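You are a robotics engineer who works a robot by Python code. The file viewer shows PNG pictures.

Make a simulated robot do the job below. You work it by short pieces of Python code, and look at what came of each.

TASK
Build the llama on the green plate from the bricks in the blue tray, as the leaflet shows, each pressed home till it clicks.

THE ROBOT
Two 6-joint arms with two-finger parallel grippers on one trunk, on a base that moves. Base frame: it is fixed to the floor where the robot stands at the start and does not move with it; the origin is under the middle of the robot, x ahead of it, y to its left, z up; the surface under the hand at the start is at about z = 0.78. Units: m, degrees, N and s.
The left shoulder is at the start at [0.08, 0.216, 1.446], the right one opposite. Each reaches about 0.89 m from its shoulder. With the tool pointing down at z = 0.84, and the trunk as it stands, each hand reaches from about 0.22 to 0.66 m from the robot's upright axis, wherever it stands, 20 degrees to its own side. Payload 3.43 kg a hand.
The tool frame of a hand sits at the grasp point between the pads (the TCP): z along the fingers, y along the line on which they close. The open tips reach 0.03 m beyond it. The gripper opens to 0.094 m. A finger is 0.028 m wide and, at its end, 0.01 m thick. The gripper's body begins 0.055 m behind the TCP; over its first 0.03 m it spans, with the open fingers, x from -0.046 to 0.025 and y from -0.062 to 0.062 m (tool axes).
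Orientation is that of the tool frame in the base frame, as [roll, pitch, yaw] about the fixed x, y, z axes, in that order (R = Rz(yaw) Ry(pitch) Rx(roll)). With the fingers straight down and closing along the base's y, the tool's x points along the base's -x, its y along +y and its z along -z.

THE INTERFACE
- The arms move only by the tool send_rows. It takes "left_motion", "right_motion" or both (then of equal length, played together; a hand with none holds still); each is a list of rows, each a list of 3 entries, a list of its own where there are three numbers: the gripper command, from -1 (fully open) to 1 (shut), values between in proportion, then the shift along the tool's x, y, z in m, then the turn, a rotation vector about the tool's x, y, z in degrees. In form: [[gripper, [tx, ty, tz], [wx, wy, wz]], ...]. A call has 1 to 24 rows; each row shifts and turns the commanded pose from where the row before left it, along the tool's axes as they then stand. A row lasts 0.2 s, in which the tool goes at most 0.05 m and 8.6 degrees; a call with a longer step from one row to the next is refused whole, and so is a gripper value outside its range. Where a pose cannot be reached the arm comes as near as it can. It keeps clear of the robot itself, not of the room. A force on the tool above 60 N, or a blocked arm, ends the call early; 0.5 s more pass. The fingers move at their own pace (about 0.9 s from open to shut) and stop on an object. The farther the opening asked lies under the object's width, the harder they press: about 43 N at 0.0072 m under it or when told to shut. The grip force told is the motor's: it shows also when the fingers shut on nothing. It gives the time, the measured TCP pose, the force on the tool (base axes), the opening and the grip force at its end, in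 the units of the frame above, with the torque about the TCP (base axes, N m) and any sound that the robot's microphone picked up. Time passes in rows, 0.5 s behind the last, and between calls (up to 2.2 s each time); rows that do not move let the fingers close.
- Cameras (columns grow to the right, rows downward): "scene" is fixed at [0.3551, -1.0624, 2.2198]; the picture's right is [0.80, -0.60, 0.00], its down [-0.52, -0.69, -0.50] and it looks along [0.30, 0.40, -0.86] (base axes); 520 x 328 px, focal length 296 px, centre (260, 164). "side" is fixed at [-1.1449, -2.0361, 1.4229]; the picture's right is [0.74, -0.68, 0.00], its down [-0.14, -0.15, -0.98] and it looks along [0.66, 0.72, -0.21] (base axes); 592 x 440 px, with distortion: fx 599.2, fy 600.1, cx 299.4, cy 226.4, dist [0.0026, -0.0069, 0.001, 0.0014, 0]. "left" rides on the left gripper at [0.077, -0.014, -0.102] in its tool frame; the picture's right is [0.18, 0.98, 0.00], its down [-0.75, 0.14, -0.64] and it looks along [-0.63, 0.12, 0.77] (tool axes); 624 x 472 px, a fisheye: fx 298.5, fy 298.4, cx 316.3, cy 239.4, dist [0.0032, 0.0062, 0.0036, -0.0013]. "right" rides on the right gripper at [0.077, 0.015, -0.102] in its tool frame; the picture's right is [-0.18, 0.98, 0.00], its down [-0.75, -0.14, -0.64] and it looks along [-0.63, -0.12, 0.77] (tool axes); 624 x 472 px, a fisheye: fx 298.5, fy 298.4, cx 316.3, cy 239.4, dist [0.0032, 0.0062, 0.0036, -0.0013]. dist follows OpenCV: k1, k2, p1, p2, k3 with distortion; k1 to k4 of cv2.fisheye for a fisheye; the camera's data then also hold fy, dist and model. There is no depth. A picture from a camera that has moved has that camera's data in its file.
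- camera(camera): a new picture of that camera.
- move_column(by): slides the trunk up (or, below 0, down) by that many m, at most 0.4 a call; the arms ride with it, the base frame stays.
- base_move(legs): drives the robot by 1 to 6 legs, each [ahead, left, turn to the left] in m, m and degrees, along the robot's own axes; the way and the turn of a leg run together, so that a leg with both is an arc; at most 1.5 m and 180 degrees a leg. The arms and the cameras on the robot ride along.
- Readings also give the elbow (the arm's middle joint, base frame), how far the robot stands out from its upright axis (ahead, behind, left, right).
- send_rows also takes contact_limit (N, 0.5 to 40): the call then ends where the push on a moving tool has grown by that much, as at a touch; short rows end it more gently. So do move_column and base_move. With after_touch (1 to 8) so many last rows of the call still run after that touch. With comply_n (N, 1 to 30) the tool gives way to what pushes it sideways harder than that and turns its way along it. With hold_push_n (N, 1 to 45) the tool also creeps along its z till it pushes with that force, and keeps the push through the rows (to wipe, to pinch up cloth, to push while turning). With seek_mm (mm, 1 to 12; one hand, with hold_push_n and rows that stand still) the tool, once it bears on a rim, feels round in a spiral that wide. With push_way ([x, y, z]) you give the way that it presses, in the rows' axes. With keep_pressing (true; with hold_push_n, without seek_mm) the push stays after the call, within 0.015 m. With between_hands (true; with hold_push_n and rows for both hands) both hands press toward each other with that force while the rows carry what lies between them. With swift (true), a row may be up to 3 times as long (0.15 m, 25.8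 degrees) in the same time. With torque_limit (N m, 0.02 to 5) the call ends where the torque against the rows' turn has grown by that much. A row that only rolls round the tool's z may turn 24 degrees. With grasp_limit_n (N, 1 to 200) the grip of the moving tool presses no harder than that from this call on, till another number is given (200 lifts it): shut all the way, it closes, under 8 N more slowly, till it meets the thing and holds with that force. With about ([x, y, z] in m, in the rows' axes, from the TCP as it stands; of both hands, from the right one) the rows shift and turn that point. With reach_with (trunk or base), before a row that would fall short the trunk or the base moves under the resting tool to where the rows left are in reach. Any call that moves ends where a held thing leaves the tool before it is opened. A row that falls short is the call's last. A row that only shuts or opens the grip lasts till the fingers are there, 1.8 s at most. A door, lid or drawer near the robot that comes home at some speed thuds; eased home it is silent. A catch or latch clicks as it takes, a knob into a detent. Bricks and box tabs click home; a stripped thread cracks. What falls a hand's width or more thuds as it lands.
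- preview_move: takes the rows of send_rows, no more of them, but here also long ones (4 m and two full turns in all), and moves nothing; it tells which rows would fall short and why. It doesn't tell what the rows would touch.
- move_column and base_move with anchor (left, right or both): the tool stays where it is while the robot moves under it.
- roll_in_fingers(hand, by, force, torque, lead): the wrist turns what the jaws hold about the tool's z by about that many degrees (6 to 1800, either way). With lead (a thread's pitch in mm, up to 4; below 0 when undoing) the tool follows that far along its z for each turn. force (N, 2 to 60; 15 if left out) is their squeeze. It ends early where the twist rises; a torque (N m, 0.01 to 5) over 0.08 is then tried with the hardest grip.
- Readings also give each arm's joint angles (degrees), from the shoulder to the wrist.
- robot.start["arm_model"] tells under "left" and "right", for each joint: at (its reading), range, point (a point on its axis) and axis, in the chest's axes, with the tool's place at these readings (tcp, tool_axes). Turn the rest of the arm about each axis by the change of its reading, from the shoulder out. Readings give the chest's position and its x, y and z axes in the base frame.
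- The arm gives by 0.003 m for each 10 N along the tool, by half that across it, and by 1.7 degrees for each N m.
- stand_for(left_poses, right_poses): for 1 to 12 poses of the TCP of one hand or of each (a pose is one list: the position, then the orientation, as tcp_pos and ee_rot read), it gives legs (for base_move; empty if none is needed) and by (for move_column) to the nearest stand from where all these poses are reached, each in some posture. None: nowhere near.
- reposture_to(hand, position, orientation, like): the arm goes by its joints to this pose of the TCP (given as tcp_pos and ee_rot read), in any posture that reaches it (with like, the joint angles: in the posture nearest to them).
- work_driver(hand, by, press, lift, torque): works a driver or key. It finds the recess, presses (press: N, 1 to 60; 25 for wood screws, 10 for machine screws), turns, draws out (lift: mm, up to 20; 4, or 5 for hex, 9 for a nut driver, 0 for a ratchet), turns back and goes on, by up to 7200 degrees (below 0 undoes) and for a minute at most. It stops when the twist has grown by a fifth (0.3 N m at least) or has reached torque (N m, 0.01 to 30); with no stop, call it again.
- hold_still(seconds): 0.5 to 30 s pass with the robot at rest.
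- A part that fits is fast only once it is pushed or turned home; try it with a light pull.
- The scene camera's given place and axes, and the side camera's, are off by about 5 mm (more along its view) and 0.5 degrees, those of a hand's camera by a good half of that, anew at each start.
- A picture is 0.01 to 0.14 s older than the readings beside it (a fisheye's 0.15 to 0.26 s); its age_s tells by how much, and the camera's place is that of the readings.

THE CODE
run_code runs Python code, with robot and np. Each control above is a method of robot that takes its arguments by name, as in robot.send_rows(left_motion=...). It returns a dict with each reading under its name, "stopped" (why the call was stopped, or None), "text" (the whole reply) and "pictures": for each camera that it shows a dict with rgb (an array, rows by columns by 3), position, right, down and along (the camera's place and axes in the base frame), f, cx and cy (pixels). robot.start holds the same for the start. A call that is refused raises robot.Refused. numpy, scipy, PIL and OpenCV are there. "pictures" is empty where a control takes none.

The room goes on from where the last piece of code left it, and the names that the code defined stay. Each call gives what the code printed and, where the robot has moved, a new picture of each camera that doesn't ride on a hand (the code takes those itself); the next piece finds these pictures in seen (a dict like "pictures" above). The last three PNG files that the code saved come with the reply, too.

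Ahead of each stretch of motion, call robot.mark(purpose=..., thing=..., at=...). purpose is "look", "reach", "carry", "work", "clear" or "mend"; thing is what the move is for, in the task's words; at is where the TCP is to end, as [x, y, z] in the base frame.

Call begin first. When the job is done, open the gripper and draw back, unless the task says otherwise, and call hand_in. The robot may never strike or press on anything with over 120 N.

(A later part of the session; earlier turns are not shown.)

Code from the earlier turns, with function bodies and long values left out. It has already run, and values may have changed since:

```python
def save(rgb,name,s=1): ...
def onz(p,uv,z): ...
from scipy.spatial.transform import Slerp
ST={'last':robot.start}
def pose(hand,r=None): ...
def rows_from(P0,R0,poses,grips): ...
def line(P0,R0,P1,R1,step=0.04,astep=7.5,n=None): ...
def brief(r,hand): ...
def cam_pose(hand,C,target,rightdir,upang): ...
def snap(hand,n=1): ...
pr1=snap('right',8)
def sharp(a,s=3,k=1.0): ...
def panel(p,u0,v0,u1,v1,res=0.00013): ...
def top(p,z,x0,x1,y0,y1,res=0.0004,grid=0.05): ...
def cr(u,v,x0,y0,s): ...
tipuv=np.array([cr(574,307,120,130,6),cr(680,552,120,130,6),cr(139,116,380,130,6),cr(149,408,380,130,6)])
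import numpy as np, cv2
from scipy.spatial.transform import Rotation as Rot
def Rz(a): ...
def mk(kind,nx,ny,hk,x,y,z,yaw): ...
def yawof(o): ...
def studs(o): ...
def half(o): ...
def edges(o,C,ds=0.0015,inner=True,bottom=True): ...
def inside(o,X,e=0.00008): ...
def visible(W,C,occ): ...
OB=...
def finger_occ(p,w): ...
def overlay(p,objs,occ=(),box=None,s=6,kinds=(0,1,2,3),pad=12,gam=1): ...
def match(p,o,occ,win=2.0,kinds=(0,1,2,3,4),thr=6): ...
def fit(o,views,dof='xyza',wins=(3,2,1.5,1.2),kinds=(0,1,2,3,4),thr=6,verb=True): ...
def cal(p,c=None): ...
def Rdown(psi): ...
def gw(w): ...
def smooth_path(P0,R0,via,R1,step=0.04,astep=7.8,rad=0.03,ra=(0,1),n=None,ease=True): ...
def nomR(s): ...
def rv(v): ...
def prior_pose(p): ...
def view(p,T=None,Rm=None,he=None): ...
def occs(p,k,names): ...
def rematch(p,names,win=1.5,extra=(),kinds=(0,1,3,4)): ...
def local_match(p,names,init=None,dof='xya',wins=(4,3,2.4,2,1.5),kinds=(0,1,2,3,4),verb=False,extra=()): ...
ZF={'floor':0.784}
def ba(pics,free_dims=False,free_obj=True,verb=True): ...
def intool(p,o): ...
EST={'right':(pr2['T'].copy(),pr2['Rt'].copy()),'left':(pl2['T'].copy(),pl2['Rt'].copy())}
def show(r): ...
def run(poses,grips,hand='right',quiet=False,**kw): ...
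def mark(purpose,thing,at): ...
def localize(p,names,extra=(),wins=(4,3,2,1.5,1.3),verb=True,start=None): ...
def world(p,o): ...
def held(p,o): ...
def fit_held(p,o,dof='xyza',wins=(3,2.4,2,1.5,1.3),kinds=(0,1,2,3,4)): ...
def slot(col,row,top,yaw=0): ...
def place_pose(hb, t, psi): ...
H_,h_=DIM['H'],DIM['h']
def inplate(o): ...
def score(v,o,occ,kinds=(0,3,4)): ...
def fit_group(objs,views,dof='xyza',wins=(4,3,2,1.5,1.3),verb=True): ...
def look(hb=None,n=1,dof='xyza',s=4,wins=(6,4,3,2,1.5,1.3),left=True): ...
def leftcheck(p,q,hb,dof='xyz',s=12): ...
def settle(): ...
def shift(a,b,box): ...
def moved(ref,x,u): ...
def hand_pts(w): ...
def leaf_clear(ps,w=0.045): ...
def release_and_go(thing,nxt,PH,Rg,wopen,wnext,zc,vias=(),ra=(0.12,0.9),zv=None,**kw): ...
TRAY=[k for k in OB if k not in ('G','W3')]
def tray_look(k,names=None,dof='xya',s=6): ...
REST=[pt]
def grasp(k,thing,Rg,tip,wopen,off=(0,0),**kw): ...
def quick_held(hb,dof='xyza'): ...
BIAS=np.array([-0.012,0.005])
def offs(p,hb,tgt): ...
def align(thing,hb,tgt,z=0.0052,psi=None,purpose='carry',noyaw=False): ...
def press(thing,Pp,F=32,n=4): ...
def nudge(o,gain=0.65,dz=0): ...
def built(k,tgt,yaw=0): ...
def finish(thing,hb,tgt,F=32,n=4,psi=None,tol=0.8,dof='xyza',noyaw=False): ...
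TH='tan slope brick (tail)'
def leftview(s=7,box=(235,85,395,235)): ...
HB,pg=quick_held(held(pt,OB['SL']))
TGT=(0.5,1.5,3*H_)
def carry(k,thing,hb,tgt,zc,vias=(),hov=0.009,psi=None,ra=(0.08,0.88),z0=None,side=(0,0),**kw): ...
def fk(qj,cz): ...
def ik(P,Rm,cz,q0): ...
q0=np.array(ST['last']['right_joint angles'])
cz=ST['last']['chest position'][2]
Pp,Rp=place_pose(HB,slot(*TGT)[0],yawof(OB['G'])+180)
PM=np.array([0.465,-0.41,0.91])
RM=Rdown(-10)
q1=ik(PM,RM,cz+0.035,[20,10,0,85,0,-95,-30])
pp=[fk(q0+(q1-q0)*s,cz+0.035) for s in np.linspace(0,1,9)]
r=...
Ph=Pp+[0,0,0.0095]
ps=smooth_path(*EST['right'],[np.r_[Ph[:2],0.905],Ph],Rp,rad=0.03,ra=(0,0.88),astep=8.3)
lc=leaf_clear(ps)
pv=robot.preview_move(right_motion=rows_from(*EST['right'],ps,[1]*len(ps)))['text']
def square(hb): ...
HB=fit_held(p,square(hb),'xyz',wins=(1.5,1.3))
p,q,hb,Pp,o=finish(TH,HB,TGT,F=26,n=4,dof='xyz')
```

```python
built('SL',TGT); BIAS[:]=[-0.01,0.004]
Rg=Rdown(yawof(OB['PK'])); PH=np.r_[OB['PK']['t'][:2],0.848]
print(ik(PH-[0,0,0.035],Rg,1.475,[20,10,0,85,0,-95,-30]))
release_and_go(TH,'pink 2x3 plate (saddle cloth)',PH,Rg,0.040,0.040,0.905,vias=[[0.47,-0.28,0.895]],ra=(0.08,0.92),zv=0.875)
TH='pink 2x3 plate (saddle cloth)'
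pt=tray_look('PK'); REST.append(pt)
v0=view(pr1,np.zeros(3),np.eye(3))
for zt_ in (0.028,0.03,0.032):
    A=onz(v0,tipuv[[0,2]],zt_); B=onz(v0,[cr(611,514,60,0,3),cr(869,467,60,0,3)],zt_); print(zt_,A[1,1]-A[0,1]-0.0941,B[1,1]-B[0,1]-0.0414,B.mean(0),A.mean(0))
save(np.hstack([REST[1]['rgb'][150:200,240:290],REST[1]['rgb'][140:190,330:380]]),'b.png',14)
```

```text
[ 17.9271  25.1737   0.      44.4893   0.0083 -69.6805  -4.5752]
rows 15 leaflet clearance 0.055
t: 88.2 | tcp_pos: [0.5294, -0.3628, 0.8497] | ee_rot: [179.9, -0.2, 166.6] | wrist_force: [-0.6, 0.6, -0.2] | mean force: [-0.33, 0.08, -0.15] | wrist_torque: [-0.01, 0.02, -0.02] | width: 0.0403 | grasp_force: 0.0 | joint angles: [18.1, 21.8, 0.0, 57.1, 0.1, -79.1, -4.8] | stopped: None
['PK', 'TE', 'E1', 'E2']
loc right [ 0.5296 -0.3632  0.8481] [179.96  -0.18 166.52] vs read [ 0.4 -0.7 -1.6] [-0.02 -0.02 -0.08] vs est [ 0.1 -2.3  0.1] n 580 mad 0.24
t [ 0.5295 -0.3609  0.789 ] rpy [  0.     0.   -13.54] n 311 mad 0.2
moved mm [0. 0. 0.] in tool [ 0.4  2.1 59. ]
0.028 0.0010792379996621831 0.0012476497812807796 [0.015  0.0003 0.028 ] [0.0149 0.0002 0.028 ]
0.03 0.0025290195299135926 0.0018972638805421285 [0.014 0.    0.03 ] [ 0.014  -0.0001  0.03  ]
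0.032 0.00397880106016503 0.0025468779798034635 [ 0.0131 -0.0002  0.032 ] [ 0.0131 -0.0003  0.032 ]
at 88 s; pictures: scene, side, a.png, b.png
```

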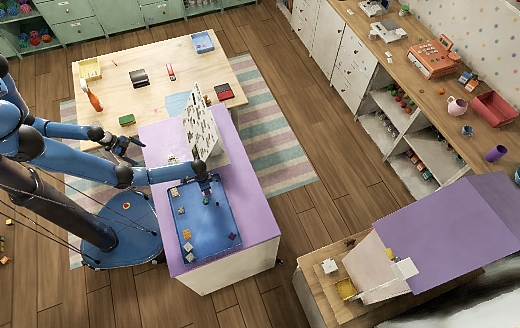

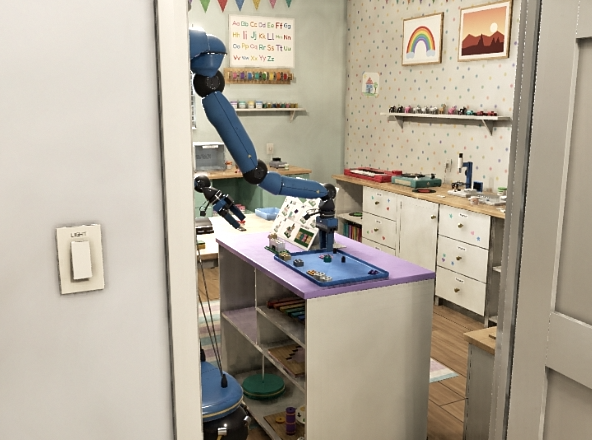

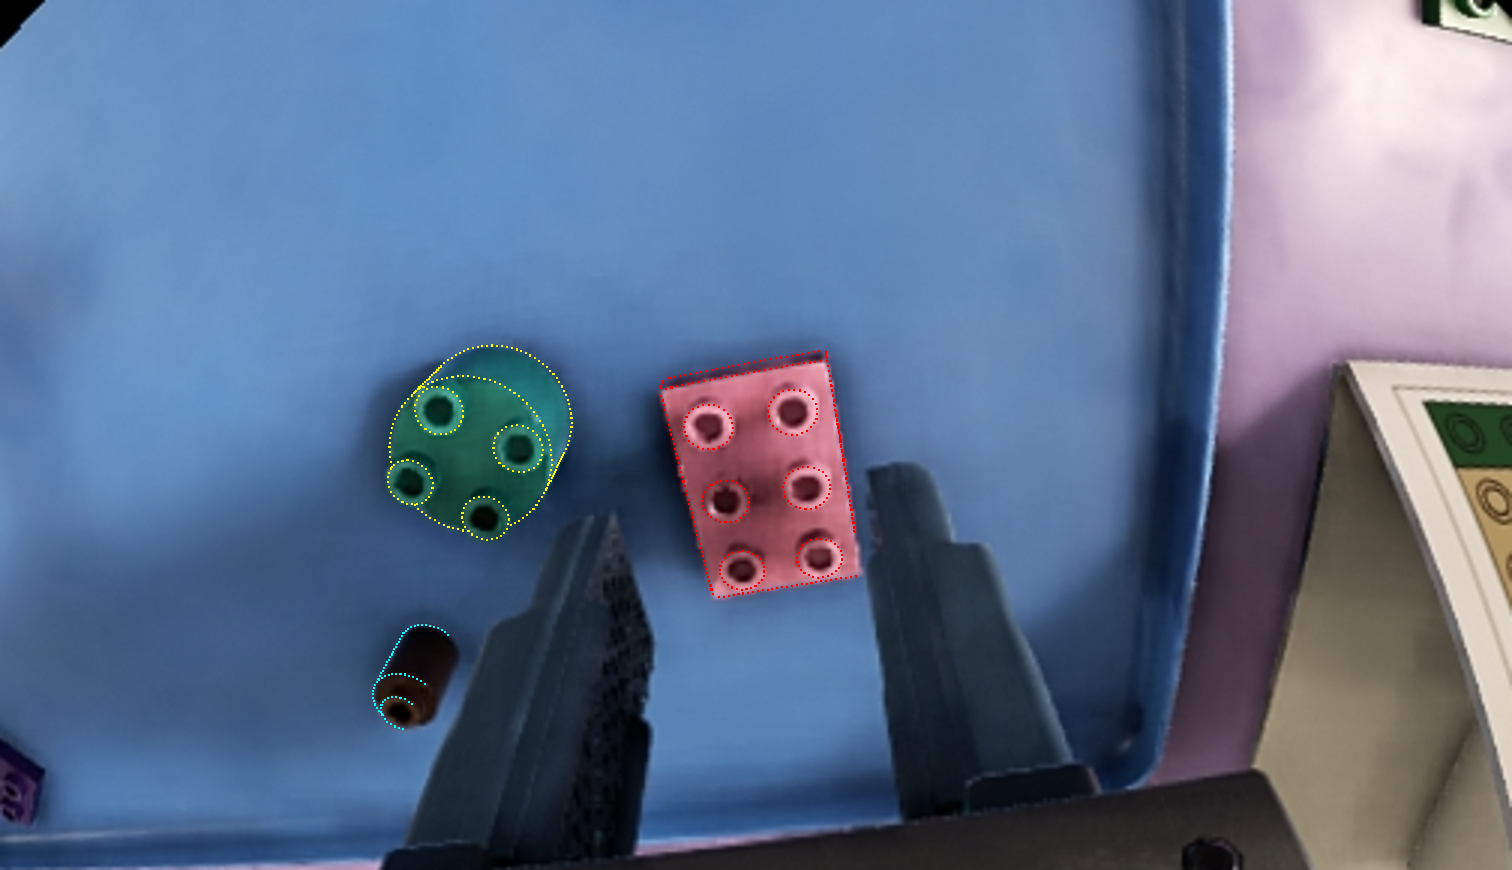

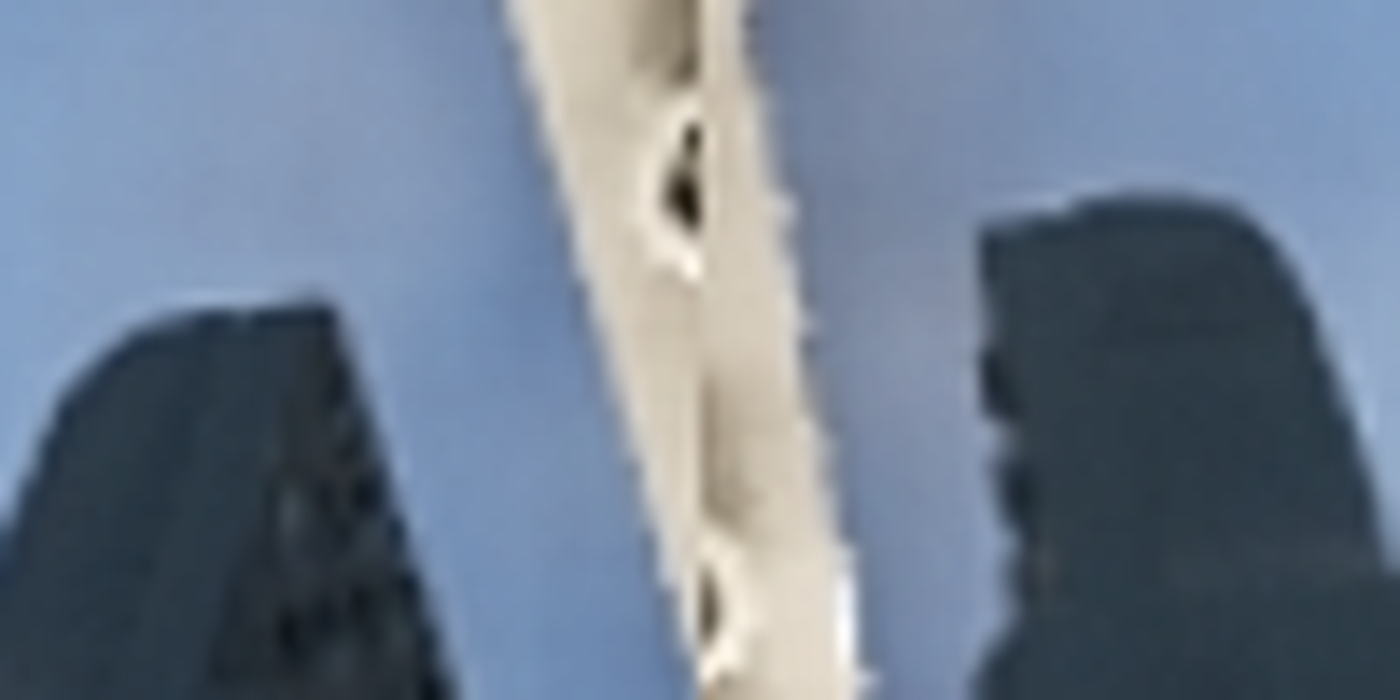

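```python
TIP=0.0284
def descend(k,thing,Rg,tip,wopen,off=(0,0),cl=3):
    Pg=np.r_[OB[k]['t'][:2],ZF['floor']+TIP+tip]-Rg@[off[0],off[1],0]
    P0=EST['right'][0]; dz=P0[2]-Pg[2]
    ps=[(Pg+[0,0,dz*f],Rg) for f in (0.75,0.4,0.1,0)]
    pv=robot.preview_move(right_motion=rows_from(*EST['right'],ps,[0]*len(ps)))['text']; assert pv.startswith('every row'),pv
    mark('reach',thing,Pg)
    return run(ps,gw(wopen),**({'contact_limit':cl} if cl else {}))
def shut(k,**kw):
    P,Rg=EST['right']; r=run([EST['right']],1,**kw)
    return dict(OB[k],t=Rg.T@(OB[k]['t']-P),R=Rg.T@OB[k]['R'],held=True)
OB['PK']['t'][2]=ZF['floor']+h_; OB['PK']=fit(OB['PK'],[(view(pt),occs(pt,'PK',[]))],'xya',wins=(1.5,1.3))
r=descend('PK',TH,Rdown(yawof(OB['PK'])),0.0008,0.040)
assert not r['stopped']
HB=shut('PK'); settle()
HB,pg=quick_held(square(HB),'xyz'); _=fit_held(pg,HB,'xyzrpa',wins=(1.5,1.3)); localize(pg,['TE','E1'])
save(overlay(view(pg),[world(pg,HB)],finger_occ(view(pg),pg['w']),s=8,pad=25),'a.png')
```

```text
t [ 0.5292 -0.3608  0.7897] rpy [  0.     0.   -13.53] n 313 mad 0.2
t: 90.5 | tcp_pos: [0.5297, -0.3598, 0.8137] | ee_rot: [179.9, -0.2, 166.5] | wrist_force: [0.8, 0.7, 0.2] | wrist_torque: [-0.02, 0.02, 0.0] | width: 0.0403 | grasp_force: 0.0 | joint angles: [17.8, 25.1, 0.0, 44.9, 0.1, -70.3, -4.4] | stopped in row 4 (right hand): the force on the tool changed by as much as was asked; the commanded pose now lies on the row's line, as far along as the tool got | stopped: stopped in row 4 (right hand): the force on the tool changed by as much as was asked; the commanded pose now lies on the row's line, as far along as the tool got
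Traceback (most recent call last):
  File "code47", line 15, in <module>
    assert not r['stopped']
           ^^^^^^^^^^^^^^^^
AssertionError
at 90 s; pictures: scene, side
```

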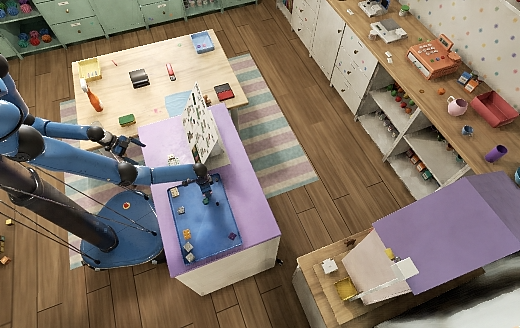

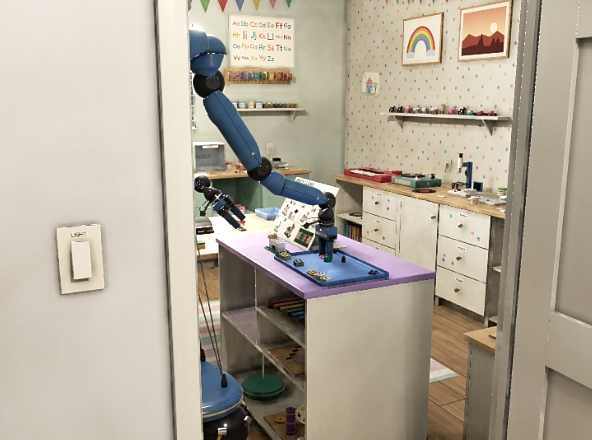

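```python
pt=tray_look('PK',['PK','TE','E1']); print(pt['T'][2]-ZF['floor'])
```

```text
['PK', 'TE', 'E1']
loc right [ 0.5293 -0.36    0.8132] [179.93  -0.2  166.52] vs read [-0.6 -0.7 -0.8] [-0.01  0.03 -0.03] vs est [-0.4 -0.2 -0.5] n 583 mad 0.3
t [ 0.5293 -0.3608  0.7897] rpy [  0.    0.  -13.5] n 314 mad 0.22
moved mm [0. 0. 0.] in tool [-0.3 -0.8 23.5]
0.02989658691007091
at 90 s; pictures: a.png
```

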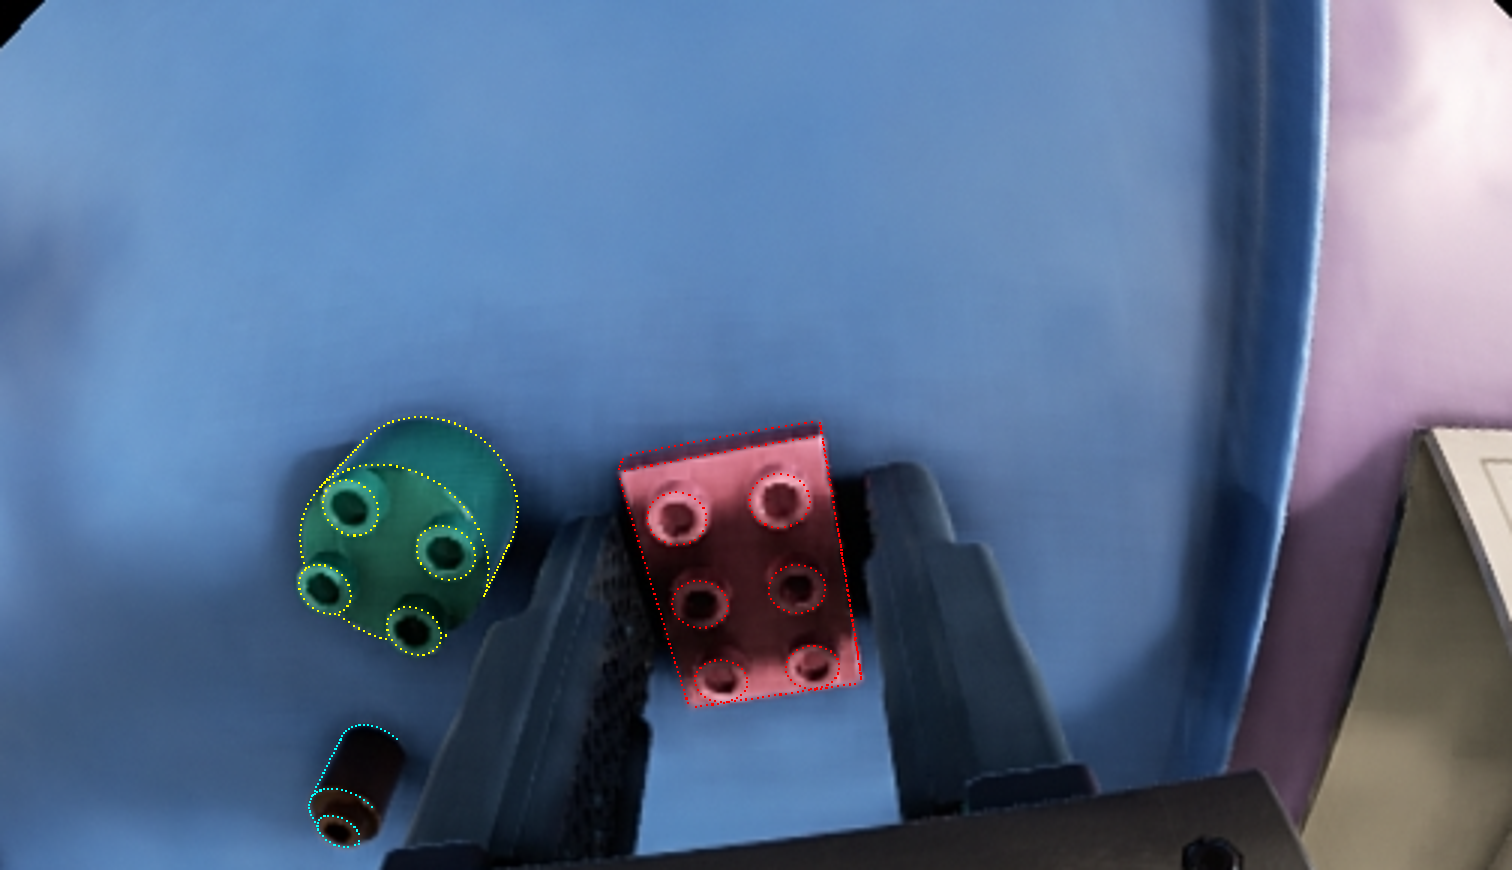

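```python
TIP=0.0298
P,Rg=EST['right']; P2=P+[0,0,0.0006]
mark('reach',TH,P2); r=run([(P2,Rg)]*2,[gw(0.040),1])
assert 0.027<r['right_width']<0.033
HB,pg=quick_held(square(held(pt,OB['PK'])),'xyz'); TGT=(3,1.5,2*H_+h_)
carry('PK',TH,HB,TGT,0.893,vias=[[0.475,-0.28,0.893]],side=(0.004,0),z0=0.875,ra=(0.08,0.86))
p,q,hb=look(HB,dof='xyz'); o=offs(p,hb,TGT); print('offs',o); _=fit_held(p,hb,'xyzrpa',wins=(1.5,1.3))
```

```text
t: 91.3 | tcp_pos: [0.5292, -0.3604, 0.8147] | ee_rot: [179.9, -0.2, 166.5] | wrist_force: [0.1, 0.2, -0.5] | wrist_torque: [0.01, -0.03, -0.02] | width: 0.0305 | grasp_force: 42.9 | joint angles: [17.8, 25.0, 0.0, 45.3, 0.1, -70.5, -4.5] | stopped: None
held mm [-0.11  0.24 23.77] rot [0. 0. 0.]
rows 15 leaflet clearance 0.054
t: 95.2 | tcp_pos: [0.4672, -0.1222, 0.864] | ee_rot: [-179.9, -0.2, -105.6] | wrist_force: [-0.3, -0.2, 0.1] | mean force: [-0.08, 0.24, 0.08] | wrist_torque: [-0.03, -0.02, 0.03] | width: 0.0305 | grasp_force: 43.0 | joint angles: [-13.6, 7.3, 0.0, 80.2, -0.2, -87.5, -60.8] | stopped: None
held mm [-0.28  0.16 23.87] rot [-0.  0.  0.]
group [ 0.467  -0.1266  0.7861] [   0.      0.   -105.46] n 849 mad 0.29
vs est [ 0.  -0.4 -0.2]
in plate: col 3.203 row 1.460 bottom 47.10 mm [ -0.05   0.09 179.92]
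offs [ 3.4147 -0.7039  8.7    -0.08  ]
held mm [-0.3   0.16 23.93] rot [ 0.65 -0.11 -0.04]
at 95 s; pictures: scene, side, a.png
```

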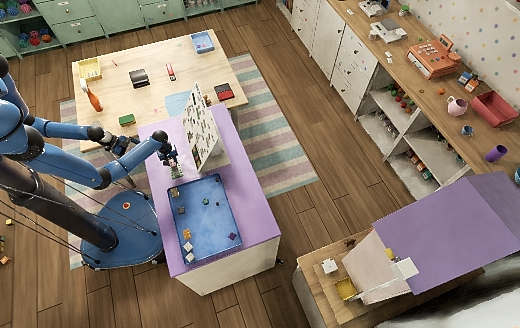

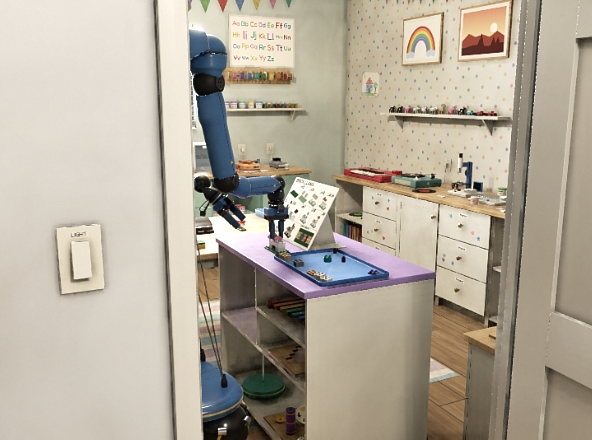

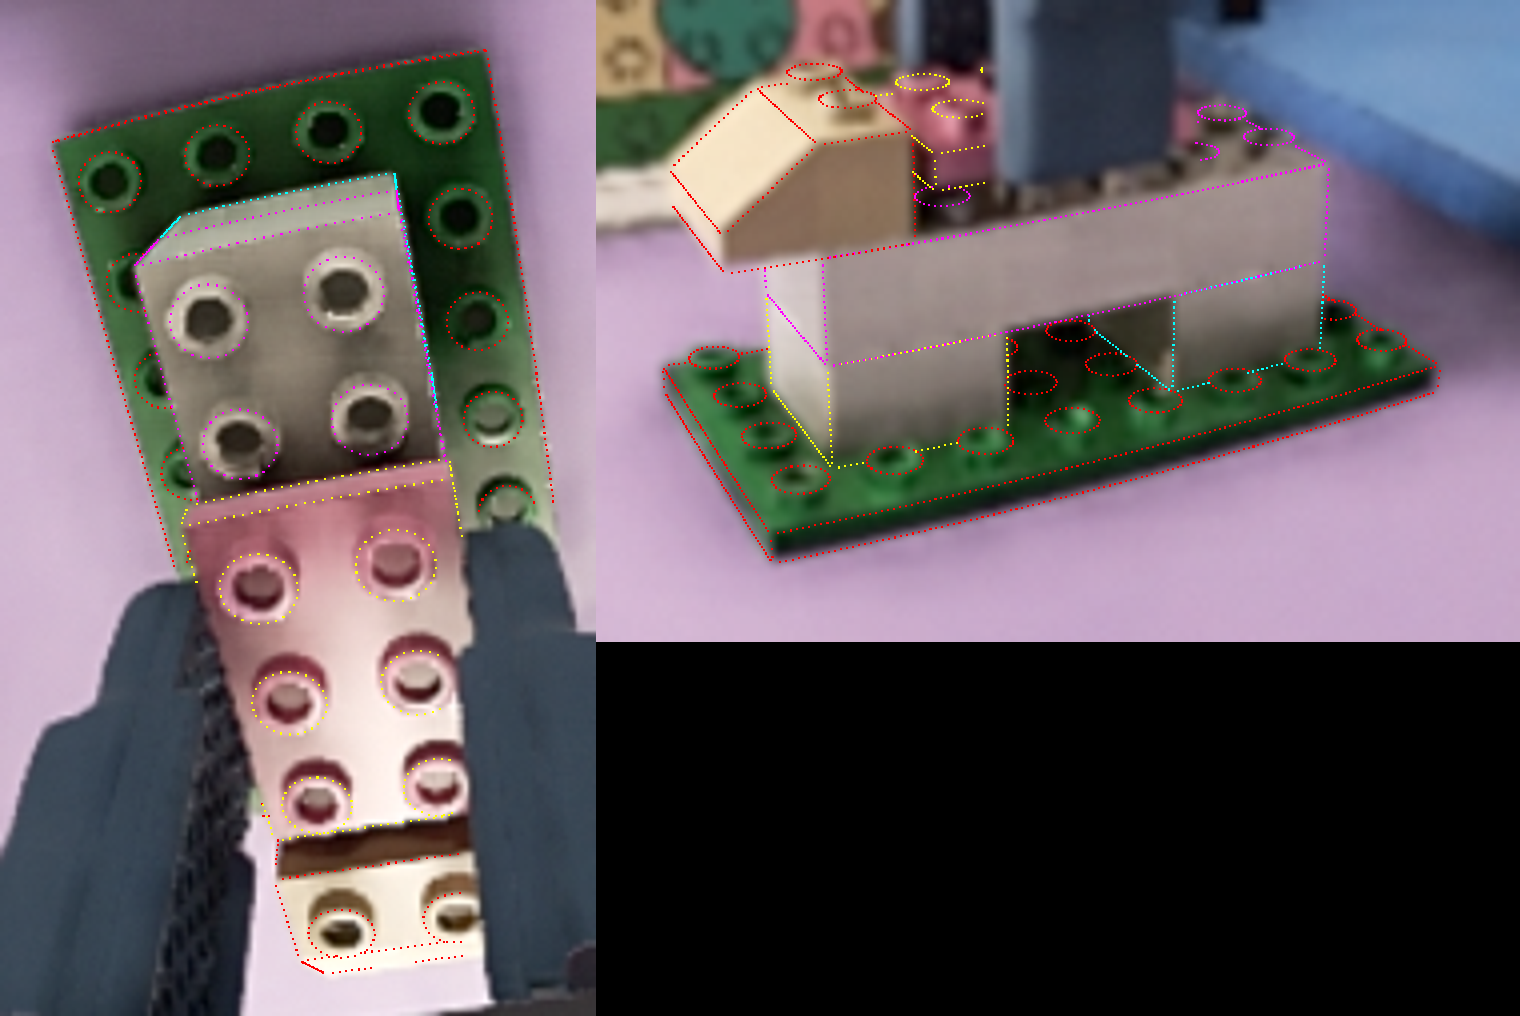

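```python
HB=hb; p,q,hb,Pp,o=finish(TH,HB,TGT,F=35,n=5,dof='xyz')
```

```text
F [-0.17, -0.09, -0.45]
held mm [-0.36  0.13 24.05] rot [0. 0. 0.]
group [ 0.4668 -0.1265  0.7861] [   0.      0.   -105.45] n 874 mad 0.28
vs est [ 0.   0.3 -0.1]
in plate: col 2.973 row 1.521 bottom 43.68 mm [ -0.07   0.08 179.92]
offs [-0.2775  0.2728  5.2758 -0.08  ]
t: 98.1 | tcp_pos: [0.4687, -0.1196, 0.855] | ee_rot: [-179.6, -0.2, -105.5] | wrist_force: [-5.9, -1.9, 33.9] | mean force: [-3.76, -1.49, 19.8] | wrist_torque: [-0.26, 0.21, -0.18] | width: 0.0305 | grasp_force: 43.0 | joint angles: [-14.0, 8.4, 0.0, 76.8, -0.3, -85.1, -60.5] | heard: click | stopped: None
t: 99.1 | tcp_pos: [0.4687, -0.1194, 0.8554] | ee_rot: [-179.9, -0.1, -105.0] | wrist_force: [0.5, 0.2, 0.3] | mean force: [-2.08, -0.71, 9.01] | wrist_torque: [-0.14, 0.0, 0.01] | width: 0.0305 | grasp_force: 42.9 | joint angles: [-14.1, 7.9, 0.0, 77.9, -0.1, -85.8, -60.8] | stopped: None
click True
held mm [-0.2   0.03 23.42] rot [0. 0. 0.]
group [ 0.4663 -0.1268  0.7871] [   0.      0.   -105.23] n 835 mad 0.29
vs est [-0.   0.1 -1.7]
in plate: col 2.998 row 1.520 bottom 38.66 mm [  -0.09    0.08 -179.83]
offs [0.1219 0.2619 0.2628 0.17  ]
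at 99 s; pictures: scene, side, a.png
```

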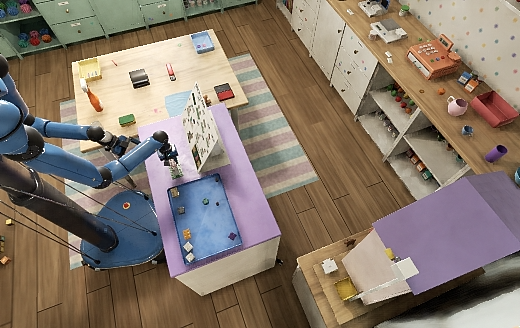

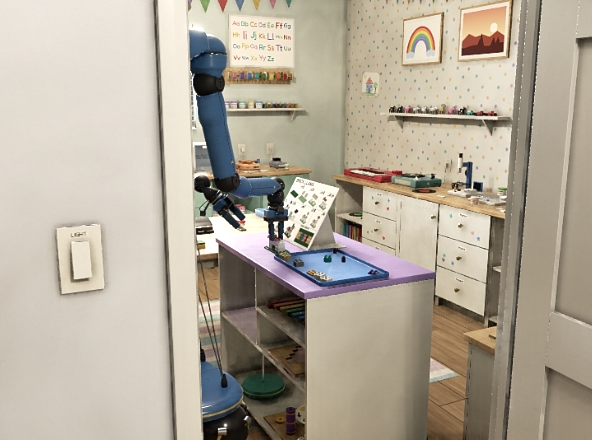

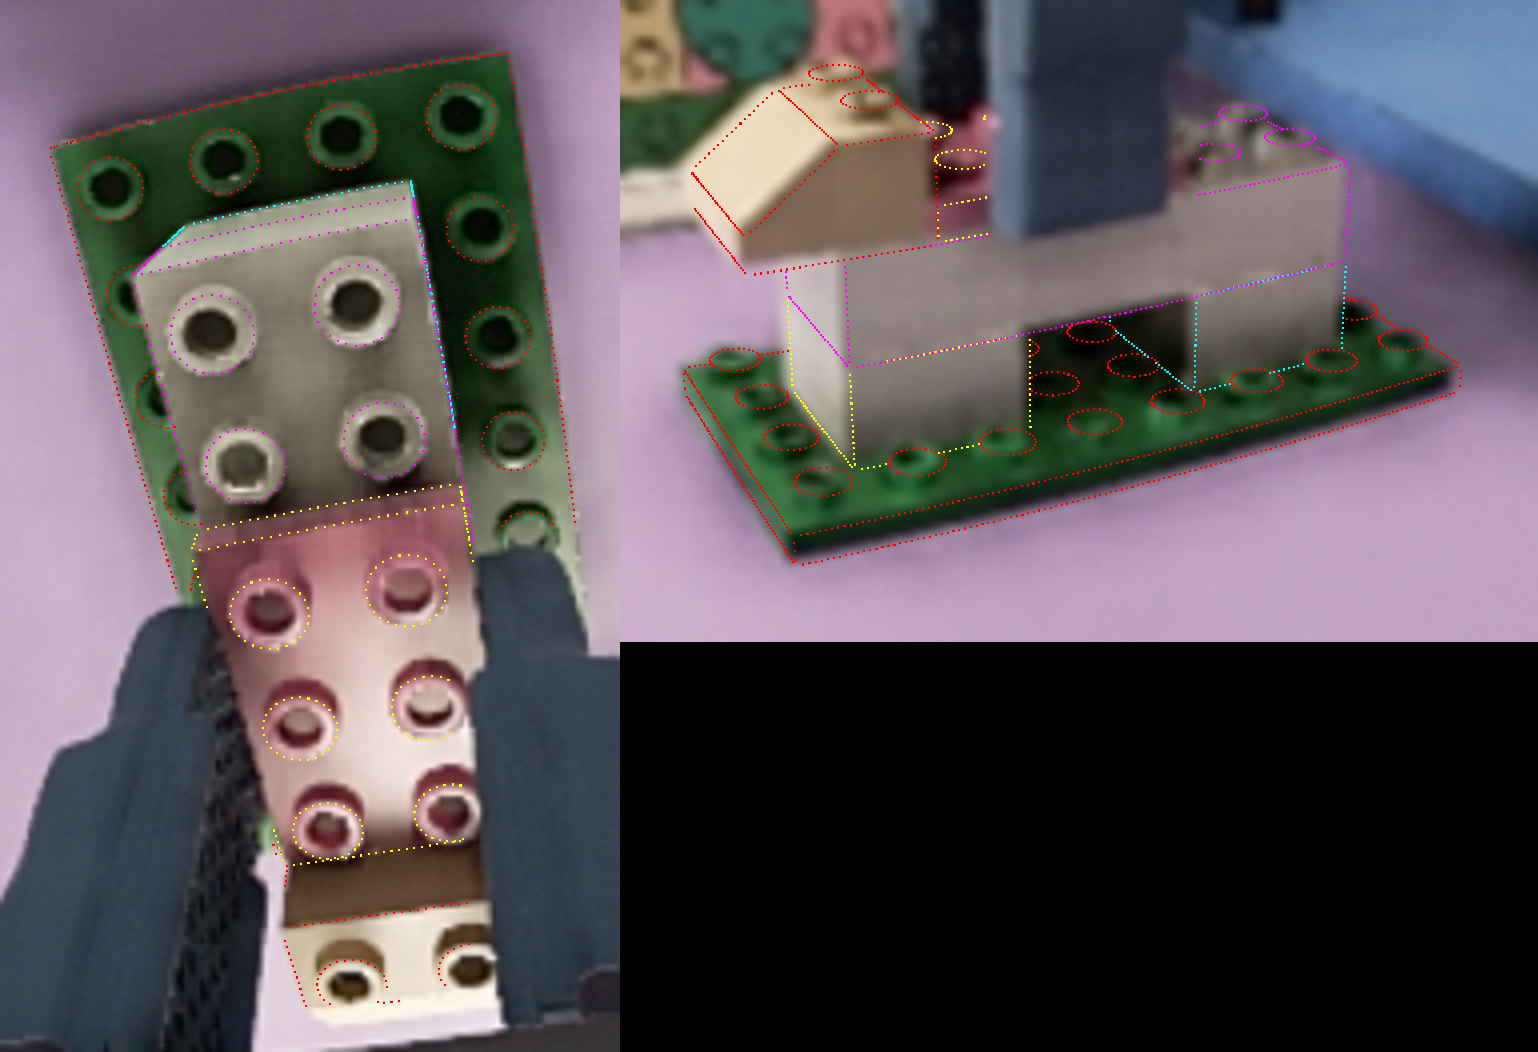

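```python
built('PK',TGT)
Rg=Rdown(yawof(OB['TE'])); PH=np.r_[OB['TE']['t'][:2],0.852]
release_and_go(TH,'teal round brick (pack)',PH,Rg,0.041,0.041,0.895,vias=[[0.47,-0.28,0.89]],ra=(0.1,0.92),zv=0.875)
TH='teal round brick (pack)'
pt=tray_look('TE'); REST.append(pt); q=leftview()
```

```text
rows 11 leaflet clearance 0.071
t: 103.1 | tcp_pos: [0.4924, -0.4066, 0.8537] | ee_rot: [179.9, 0.4, -145.7] | wrist_force: [1.0, -0.1, 0.4] | mean force: [-0.22, 0.32, -0.04] | wrist_torque: [-0.02, 0.01, 0.02] | width: 0.041 | grasp_force: 0.0 | joint angles: [25.0, 17.6, 0.0, 64.1, 0.3, -81.5, -59.3] | stopped: None
['TE', 'HD', 'E1']
loc right [ 0.4921 -0.4063  0.8513] [-179.97    0.37 -145.83] vs read [-0.4  0.3 -1.8] [-0.06 -0.07 -0.11] vs est [-2.4 -1.  -0.7] n 580 mad 0.23
t [ 0.4945 -0.4055  0.8022] rpy [ 0.    0.   34.18] n 204 mad 0.29
moved mm [ 0.  -0.1  0. ] in tool [-2.2 -0.6 49.1]
at 103 s; pictures: scene, side, a.png, l.png
```

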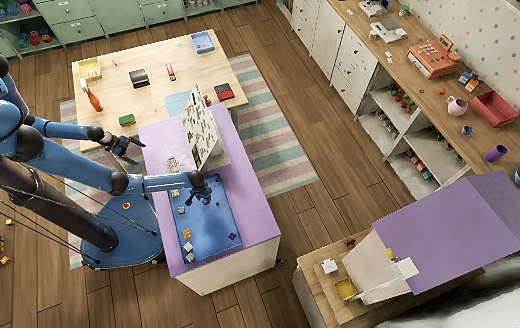

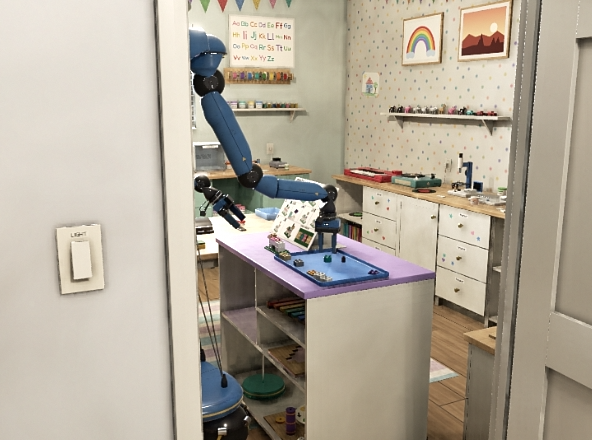

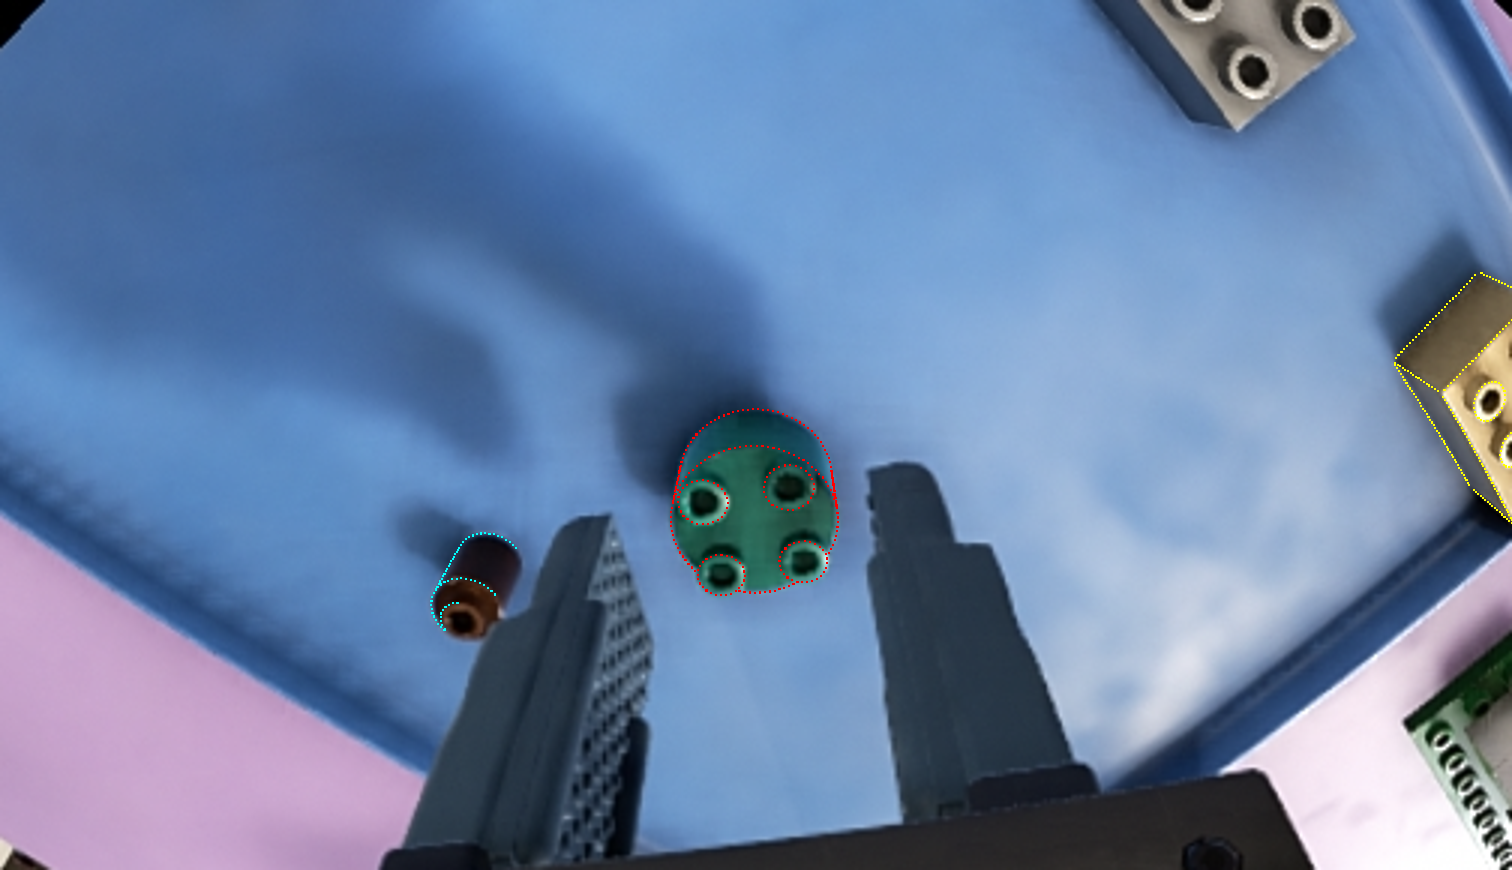

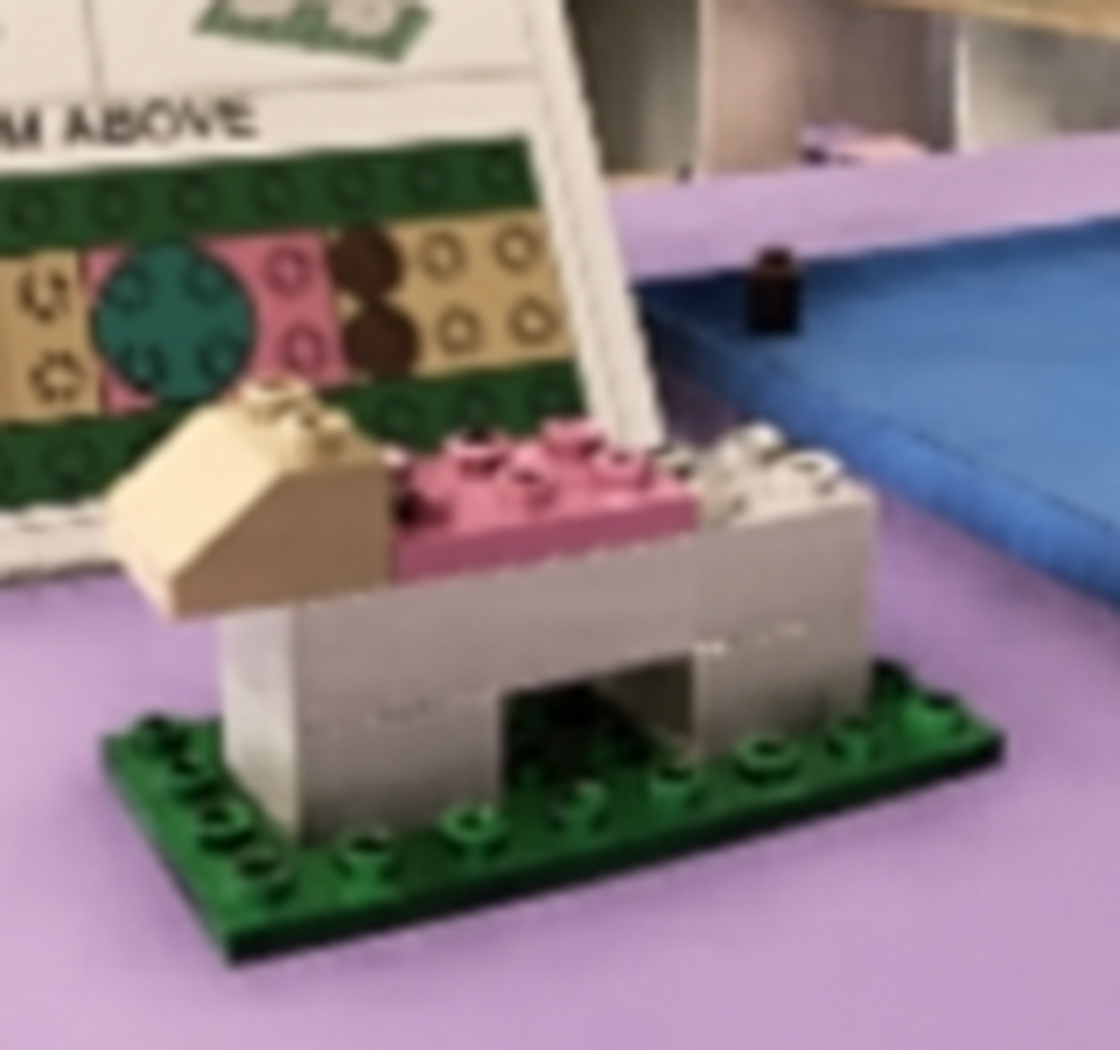

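```python
HB=grasp('TE',TH,Rdown(yawof(OB['TE'])),0.005,0.041,off=(-0.002,0))
assert 0.027<ST['last']['right_width']<0.033
HB,pg=quick_held(HB); TGT=(2.5,1.5,3*H_+h_)
carry('TE',TH,HB,TGT,0.90,vias=[[0.47,-0.28,0.895]],side=(0.004,0),z0=0.872,ra=(0.08,0.86))
p,q,hb=look(HB); o=offs(p,hb,TGT); print('offs',o); _=fit_held(p,hb,'xyzrpa',wins=(1.5,1.3))
```

```text
t: 104.8 | tcp_pos: [0.4941, -0.4045, 0.8185] | ee_rot: [179.5, -0.4, -145.7] | wrist_force: [-0.7, 0.2, 1.0] | mean force: [-0.16, 0.24, -0.03] | wrist_torque: [-0.01, 0.0, 0.03] | width: 0.0303 | grasp_force: 43.7 | joint angles: [24.6, 20.6, 0.0, 53.1, -0.1, -74.3, -58.9] | stopped: None
held mm [-1.2   0.17 14.55] rot [-0.13  0.36 40.28]
rows 11 leaflet clearance 0.079
t: 108.0 | tcp_pos: [0.4686, -0.1138, 0.877] | ee_rot: [179.5, -0.1, -145.7] | wrist_force: [-1.2, -0.8, 5.0] | mean force: [-1.25, -0.56, 5.89] | wrist_torque: [0.13, 0.03, 0.04] | width: 0.0302 | grasp_force: 43.3 | joint angles: [-14.4, 7.7, 0.0, 82.1, 0.5, -90.1, -19.9] | stopped: None
held mm [-2.06 -0.01 16.64] rot [-0.12  0.38 43.03]
group [ 0.466  -0.1257  0.786 ] [   0.      0.   -105.26] n 959 mad 0.23
vs est [-0.2  2.6  3.4]
in plate: col 2.623 row 1.516 bottom 55.11 mm [   0.27    0.09 -177.37]
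offs [ 2.1214  0.1952 10.3109  2.63  ]
held mm [-2.27  0.17 16.93] rot [-0.43  1.4  43.16]
at 108 s; pictures: scene, side, a.png
```

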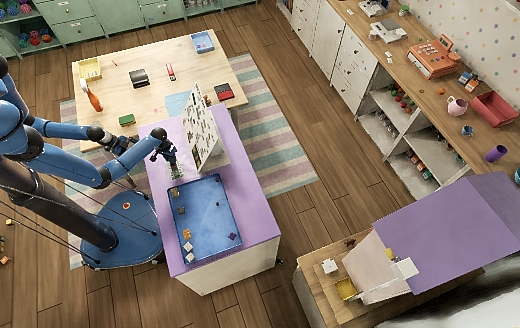

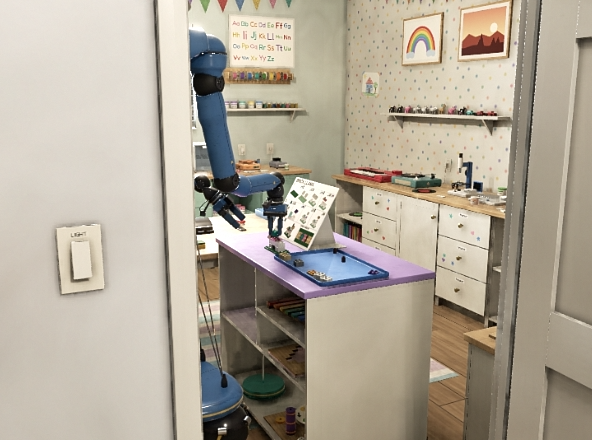

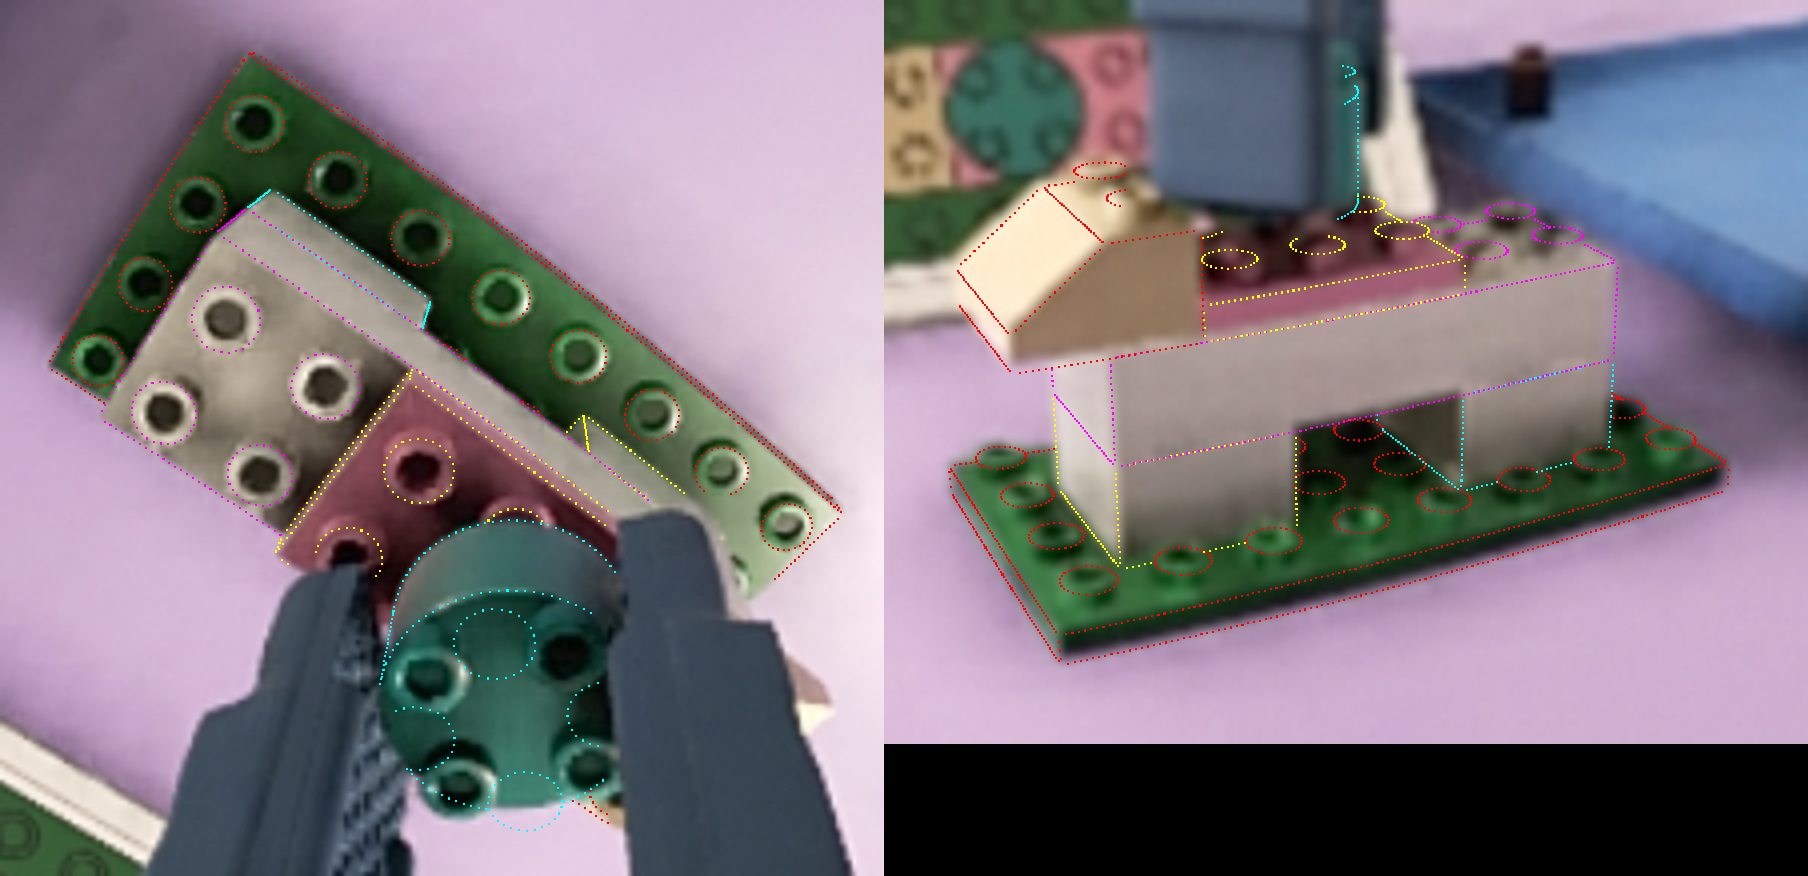

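```python
HB=dict(hb,R=np.diag([-1.,1,-1])); HB=fit_held(p,HB,'xyz',wins=(2.4,2.4,2,1.5)); HB=fit_held(p,HB,'xyza',wins=(2,1.5,1.3)); _=fit_held(p,HB,'xyzrpa',wins=(1.5,1.3)); _=fit_held(pg,HB,'xyza',wins=(2,1.5,1.3))
assert abs(yawof(dict(R=np.diag([-1.,1,-1])@HB['R'])))<4
Pp,Rp=place_pose(HB,slot(*TGT)[0],yawof(OB['G'])+180); Ph=Pp+OB['G']['R']@[0.004,0,0.009]
P0,R0=EST['right']; P0=P0-[0,0,0.002]; EST['right']=(P0,R0)
sl=Slerp([0,1],Rot.from_matrix([R0,Rp])); up=Ph+[0,0,0.014]
ps=[(P0+[0,0,0.008],R0)]+[(up,sl(f).as_matrix()) for f in (0.18,0.38,0.58,0.78)]+[(up-[0,0,0.002],sl(0.95).as_matrix()),(Ph+[0,0,0.006],Rp),(Ph,Rp)]
mark('mend',TH,Ph); run(ps,1,quiet=True); show(settle())
p,q,hb=look(HB,dof='xyz'); o=offs(p,hb,TGT); print('offs',o); _=fit_held(p,hb,'xyza',wins=(1.5,1.3)); _=fit_held(p,hb,'xyzrpa',wins=(1.5,1.3))
```

```text
held mm [-2.05 -0.05 16.82] rot [0. 0. 0.]
held mm [-2.03 -0.05 16.77] rot [-0.    0.    0.16]
held mm [-2.2  -0.05 17.04] rot [-0.3   0.39 -0.01]
held mm [-2.16 -0.19 17.06] rot [ 0.   -0.   -0.14]
t: 110.3 | tcp_pos: [0.4692, -0.1166, 0.8763] | ee_rot: [-179.8, -0.3, -105.0] | wrist_force: [0.0, -0.5, -1.0] | mean force: [0.22, -0.17, -0.32] | wrist_torque: [-0.03, 0.02, 0.0] | width: 0.0302 | grasp_force: 43.0 | joint angles: [-14.4, 7.5, 0.0, 82.0, -0.4, -89.5, -60.5] | stopped: None
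held mm [-1.59  0.08 15.85] rot [-0.    0.    0.16]
group [ 0.4662 -0.1257  0.7867] [   0.      0.   -105.51] n 1045 mad 0.27
vs est [ 0.6 -0.2 -1.2]
in plate: col 2.786 row 1.520 bottom 53.52 mm [  -0.09    0.15 -179.56]
offs [4.7398 0.2624 8.7188 0.44  ]
held mm [-1.58  0.09 15.82] rot [0.   0.   0.09]
held mm [-1.57  0.1  15.79] rot [0.04 0.04 0.11]
at 110 s; pictures: scene, side, a.png
```

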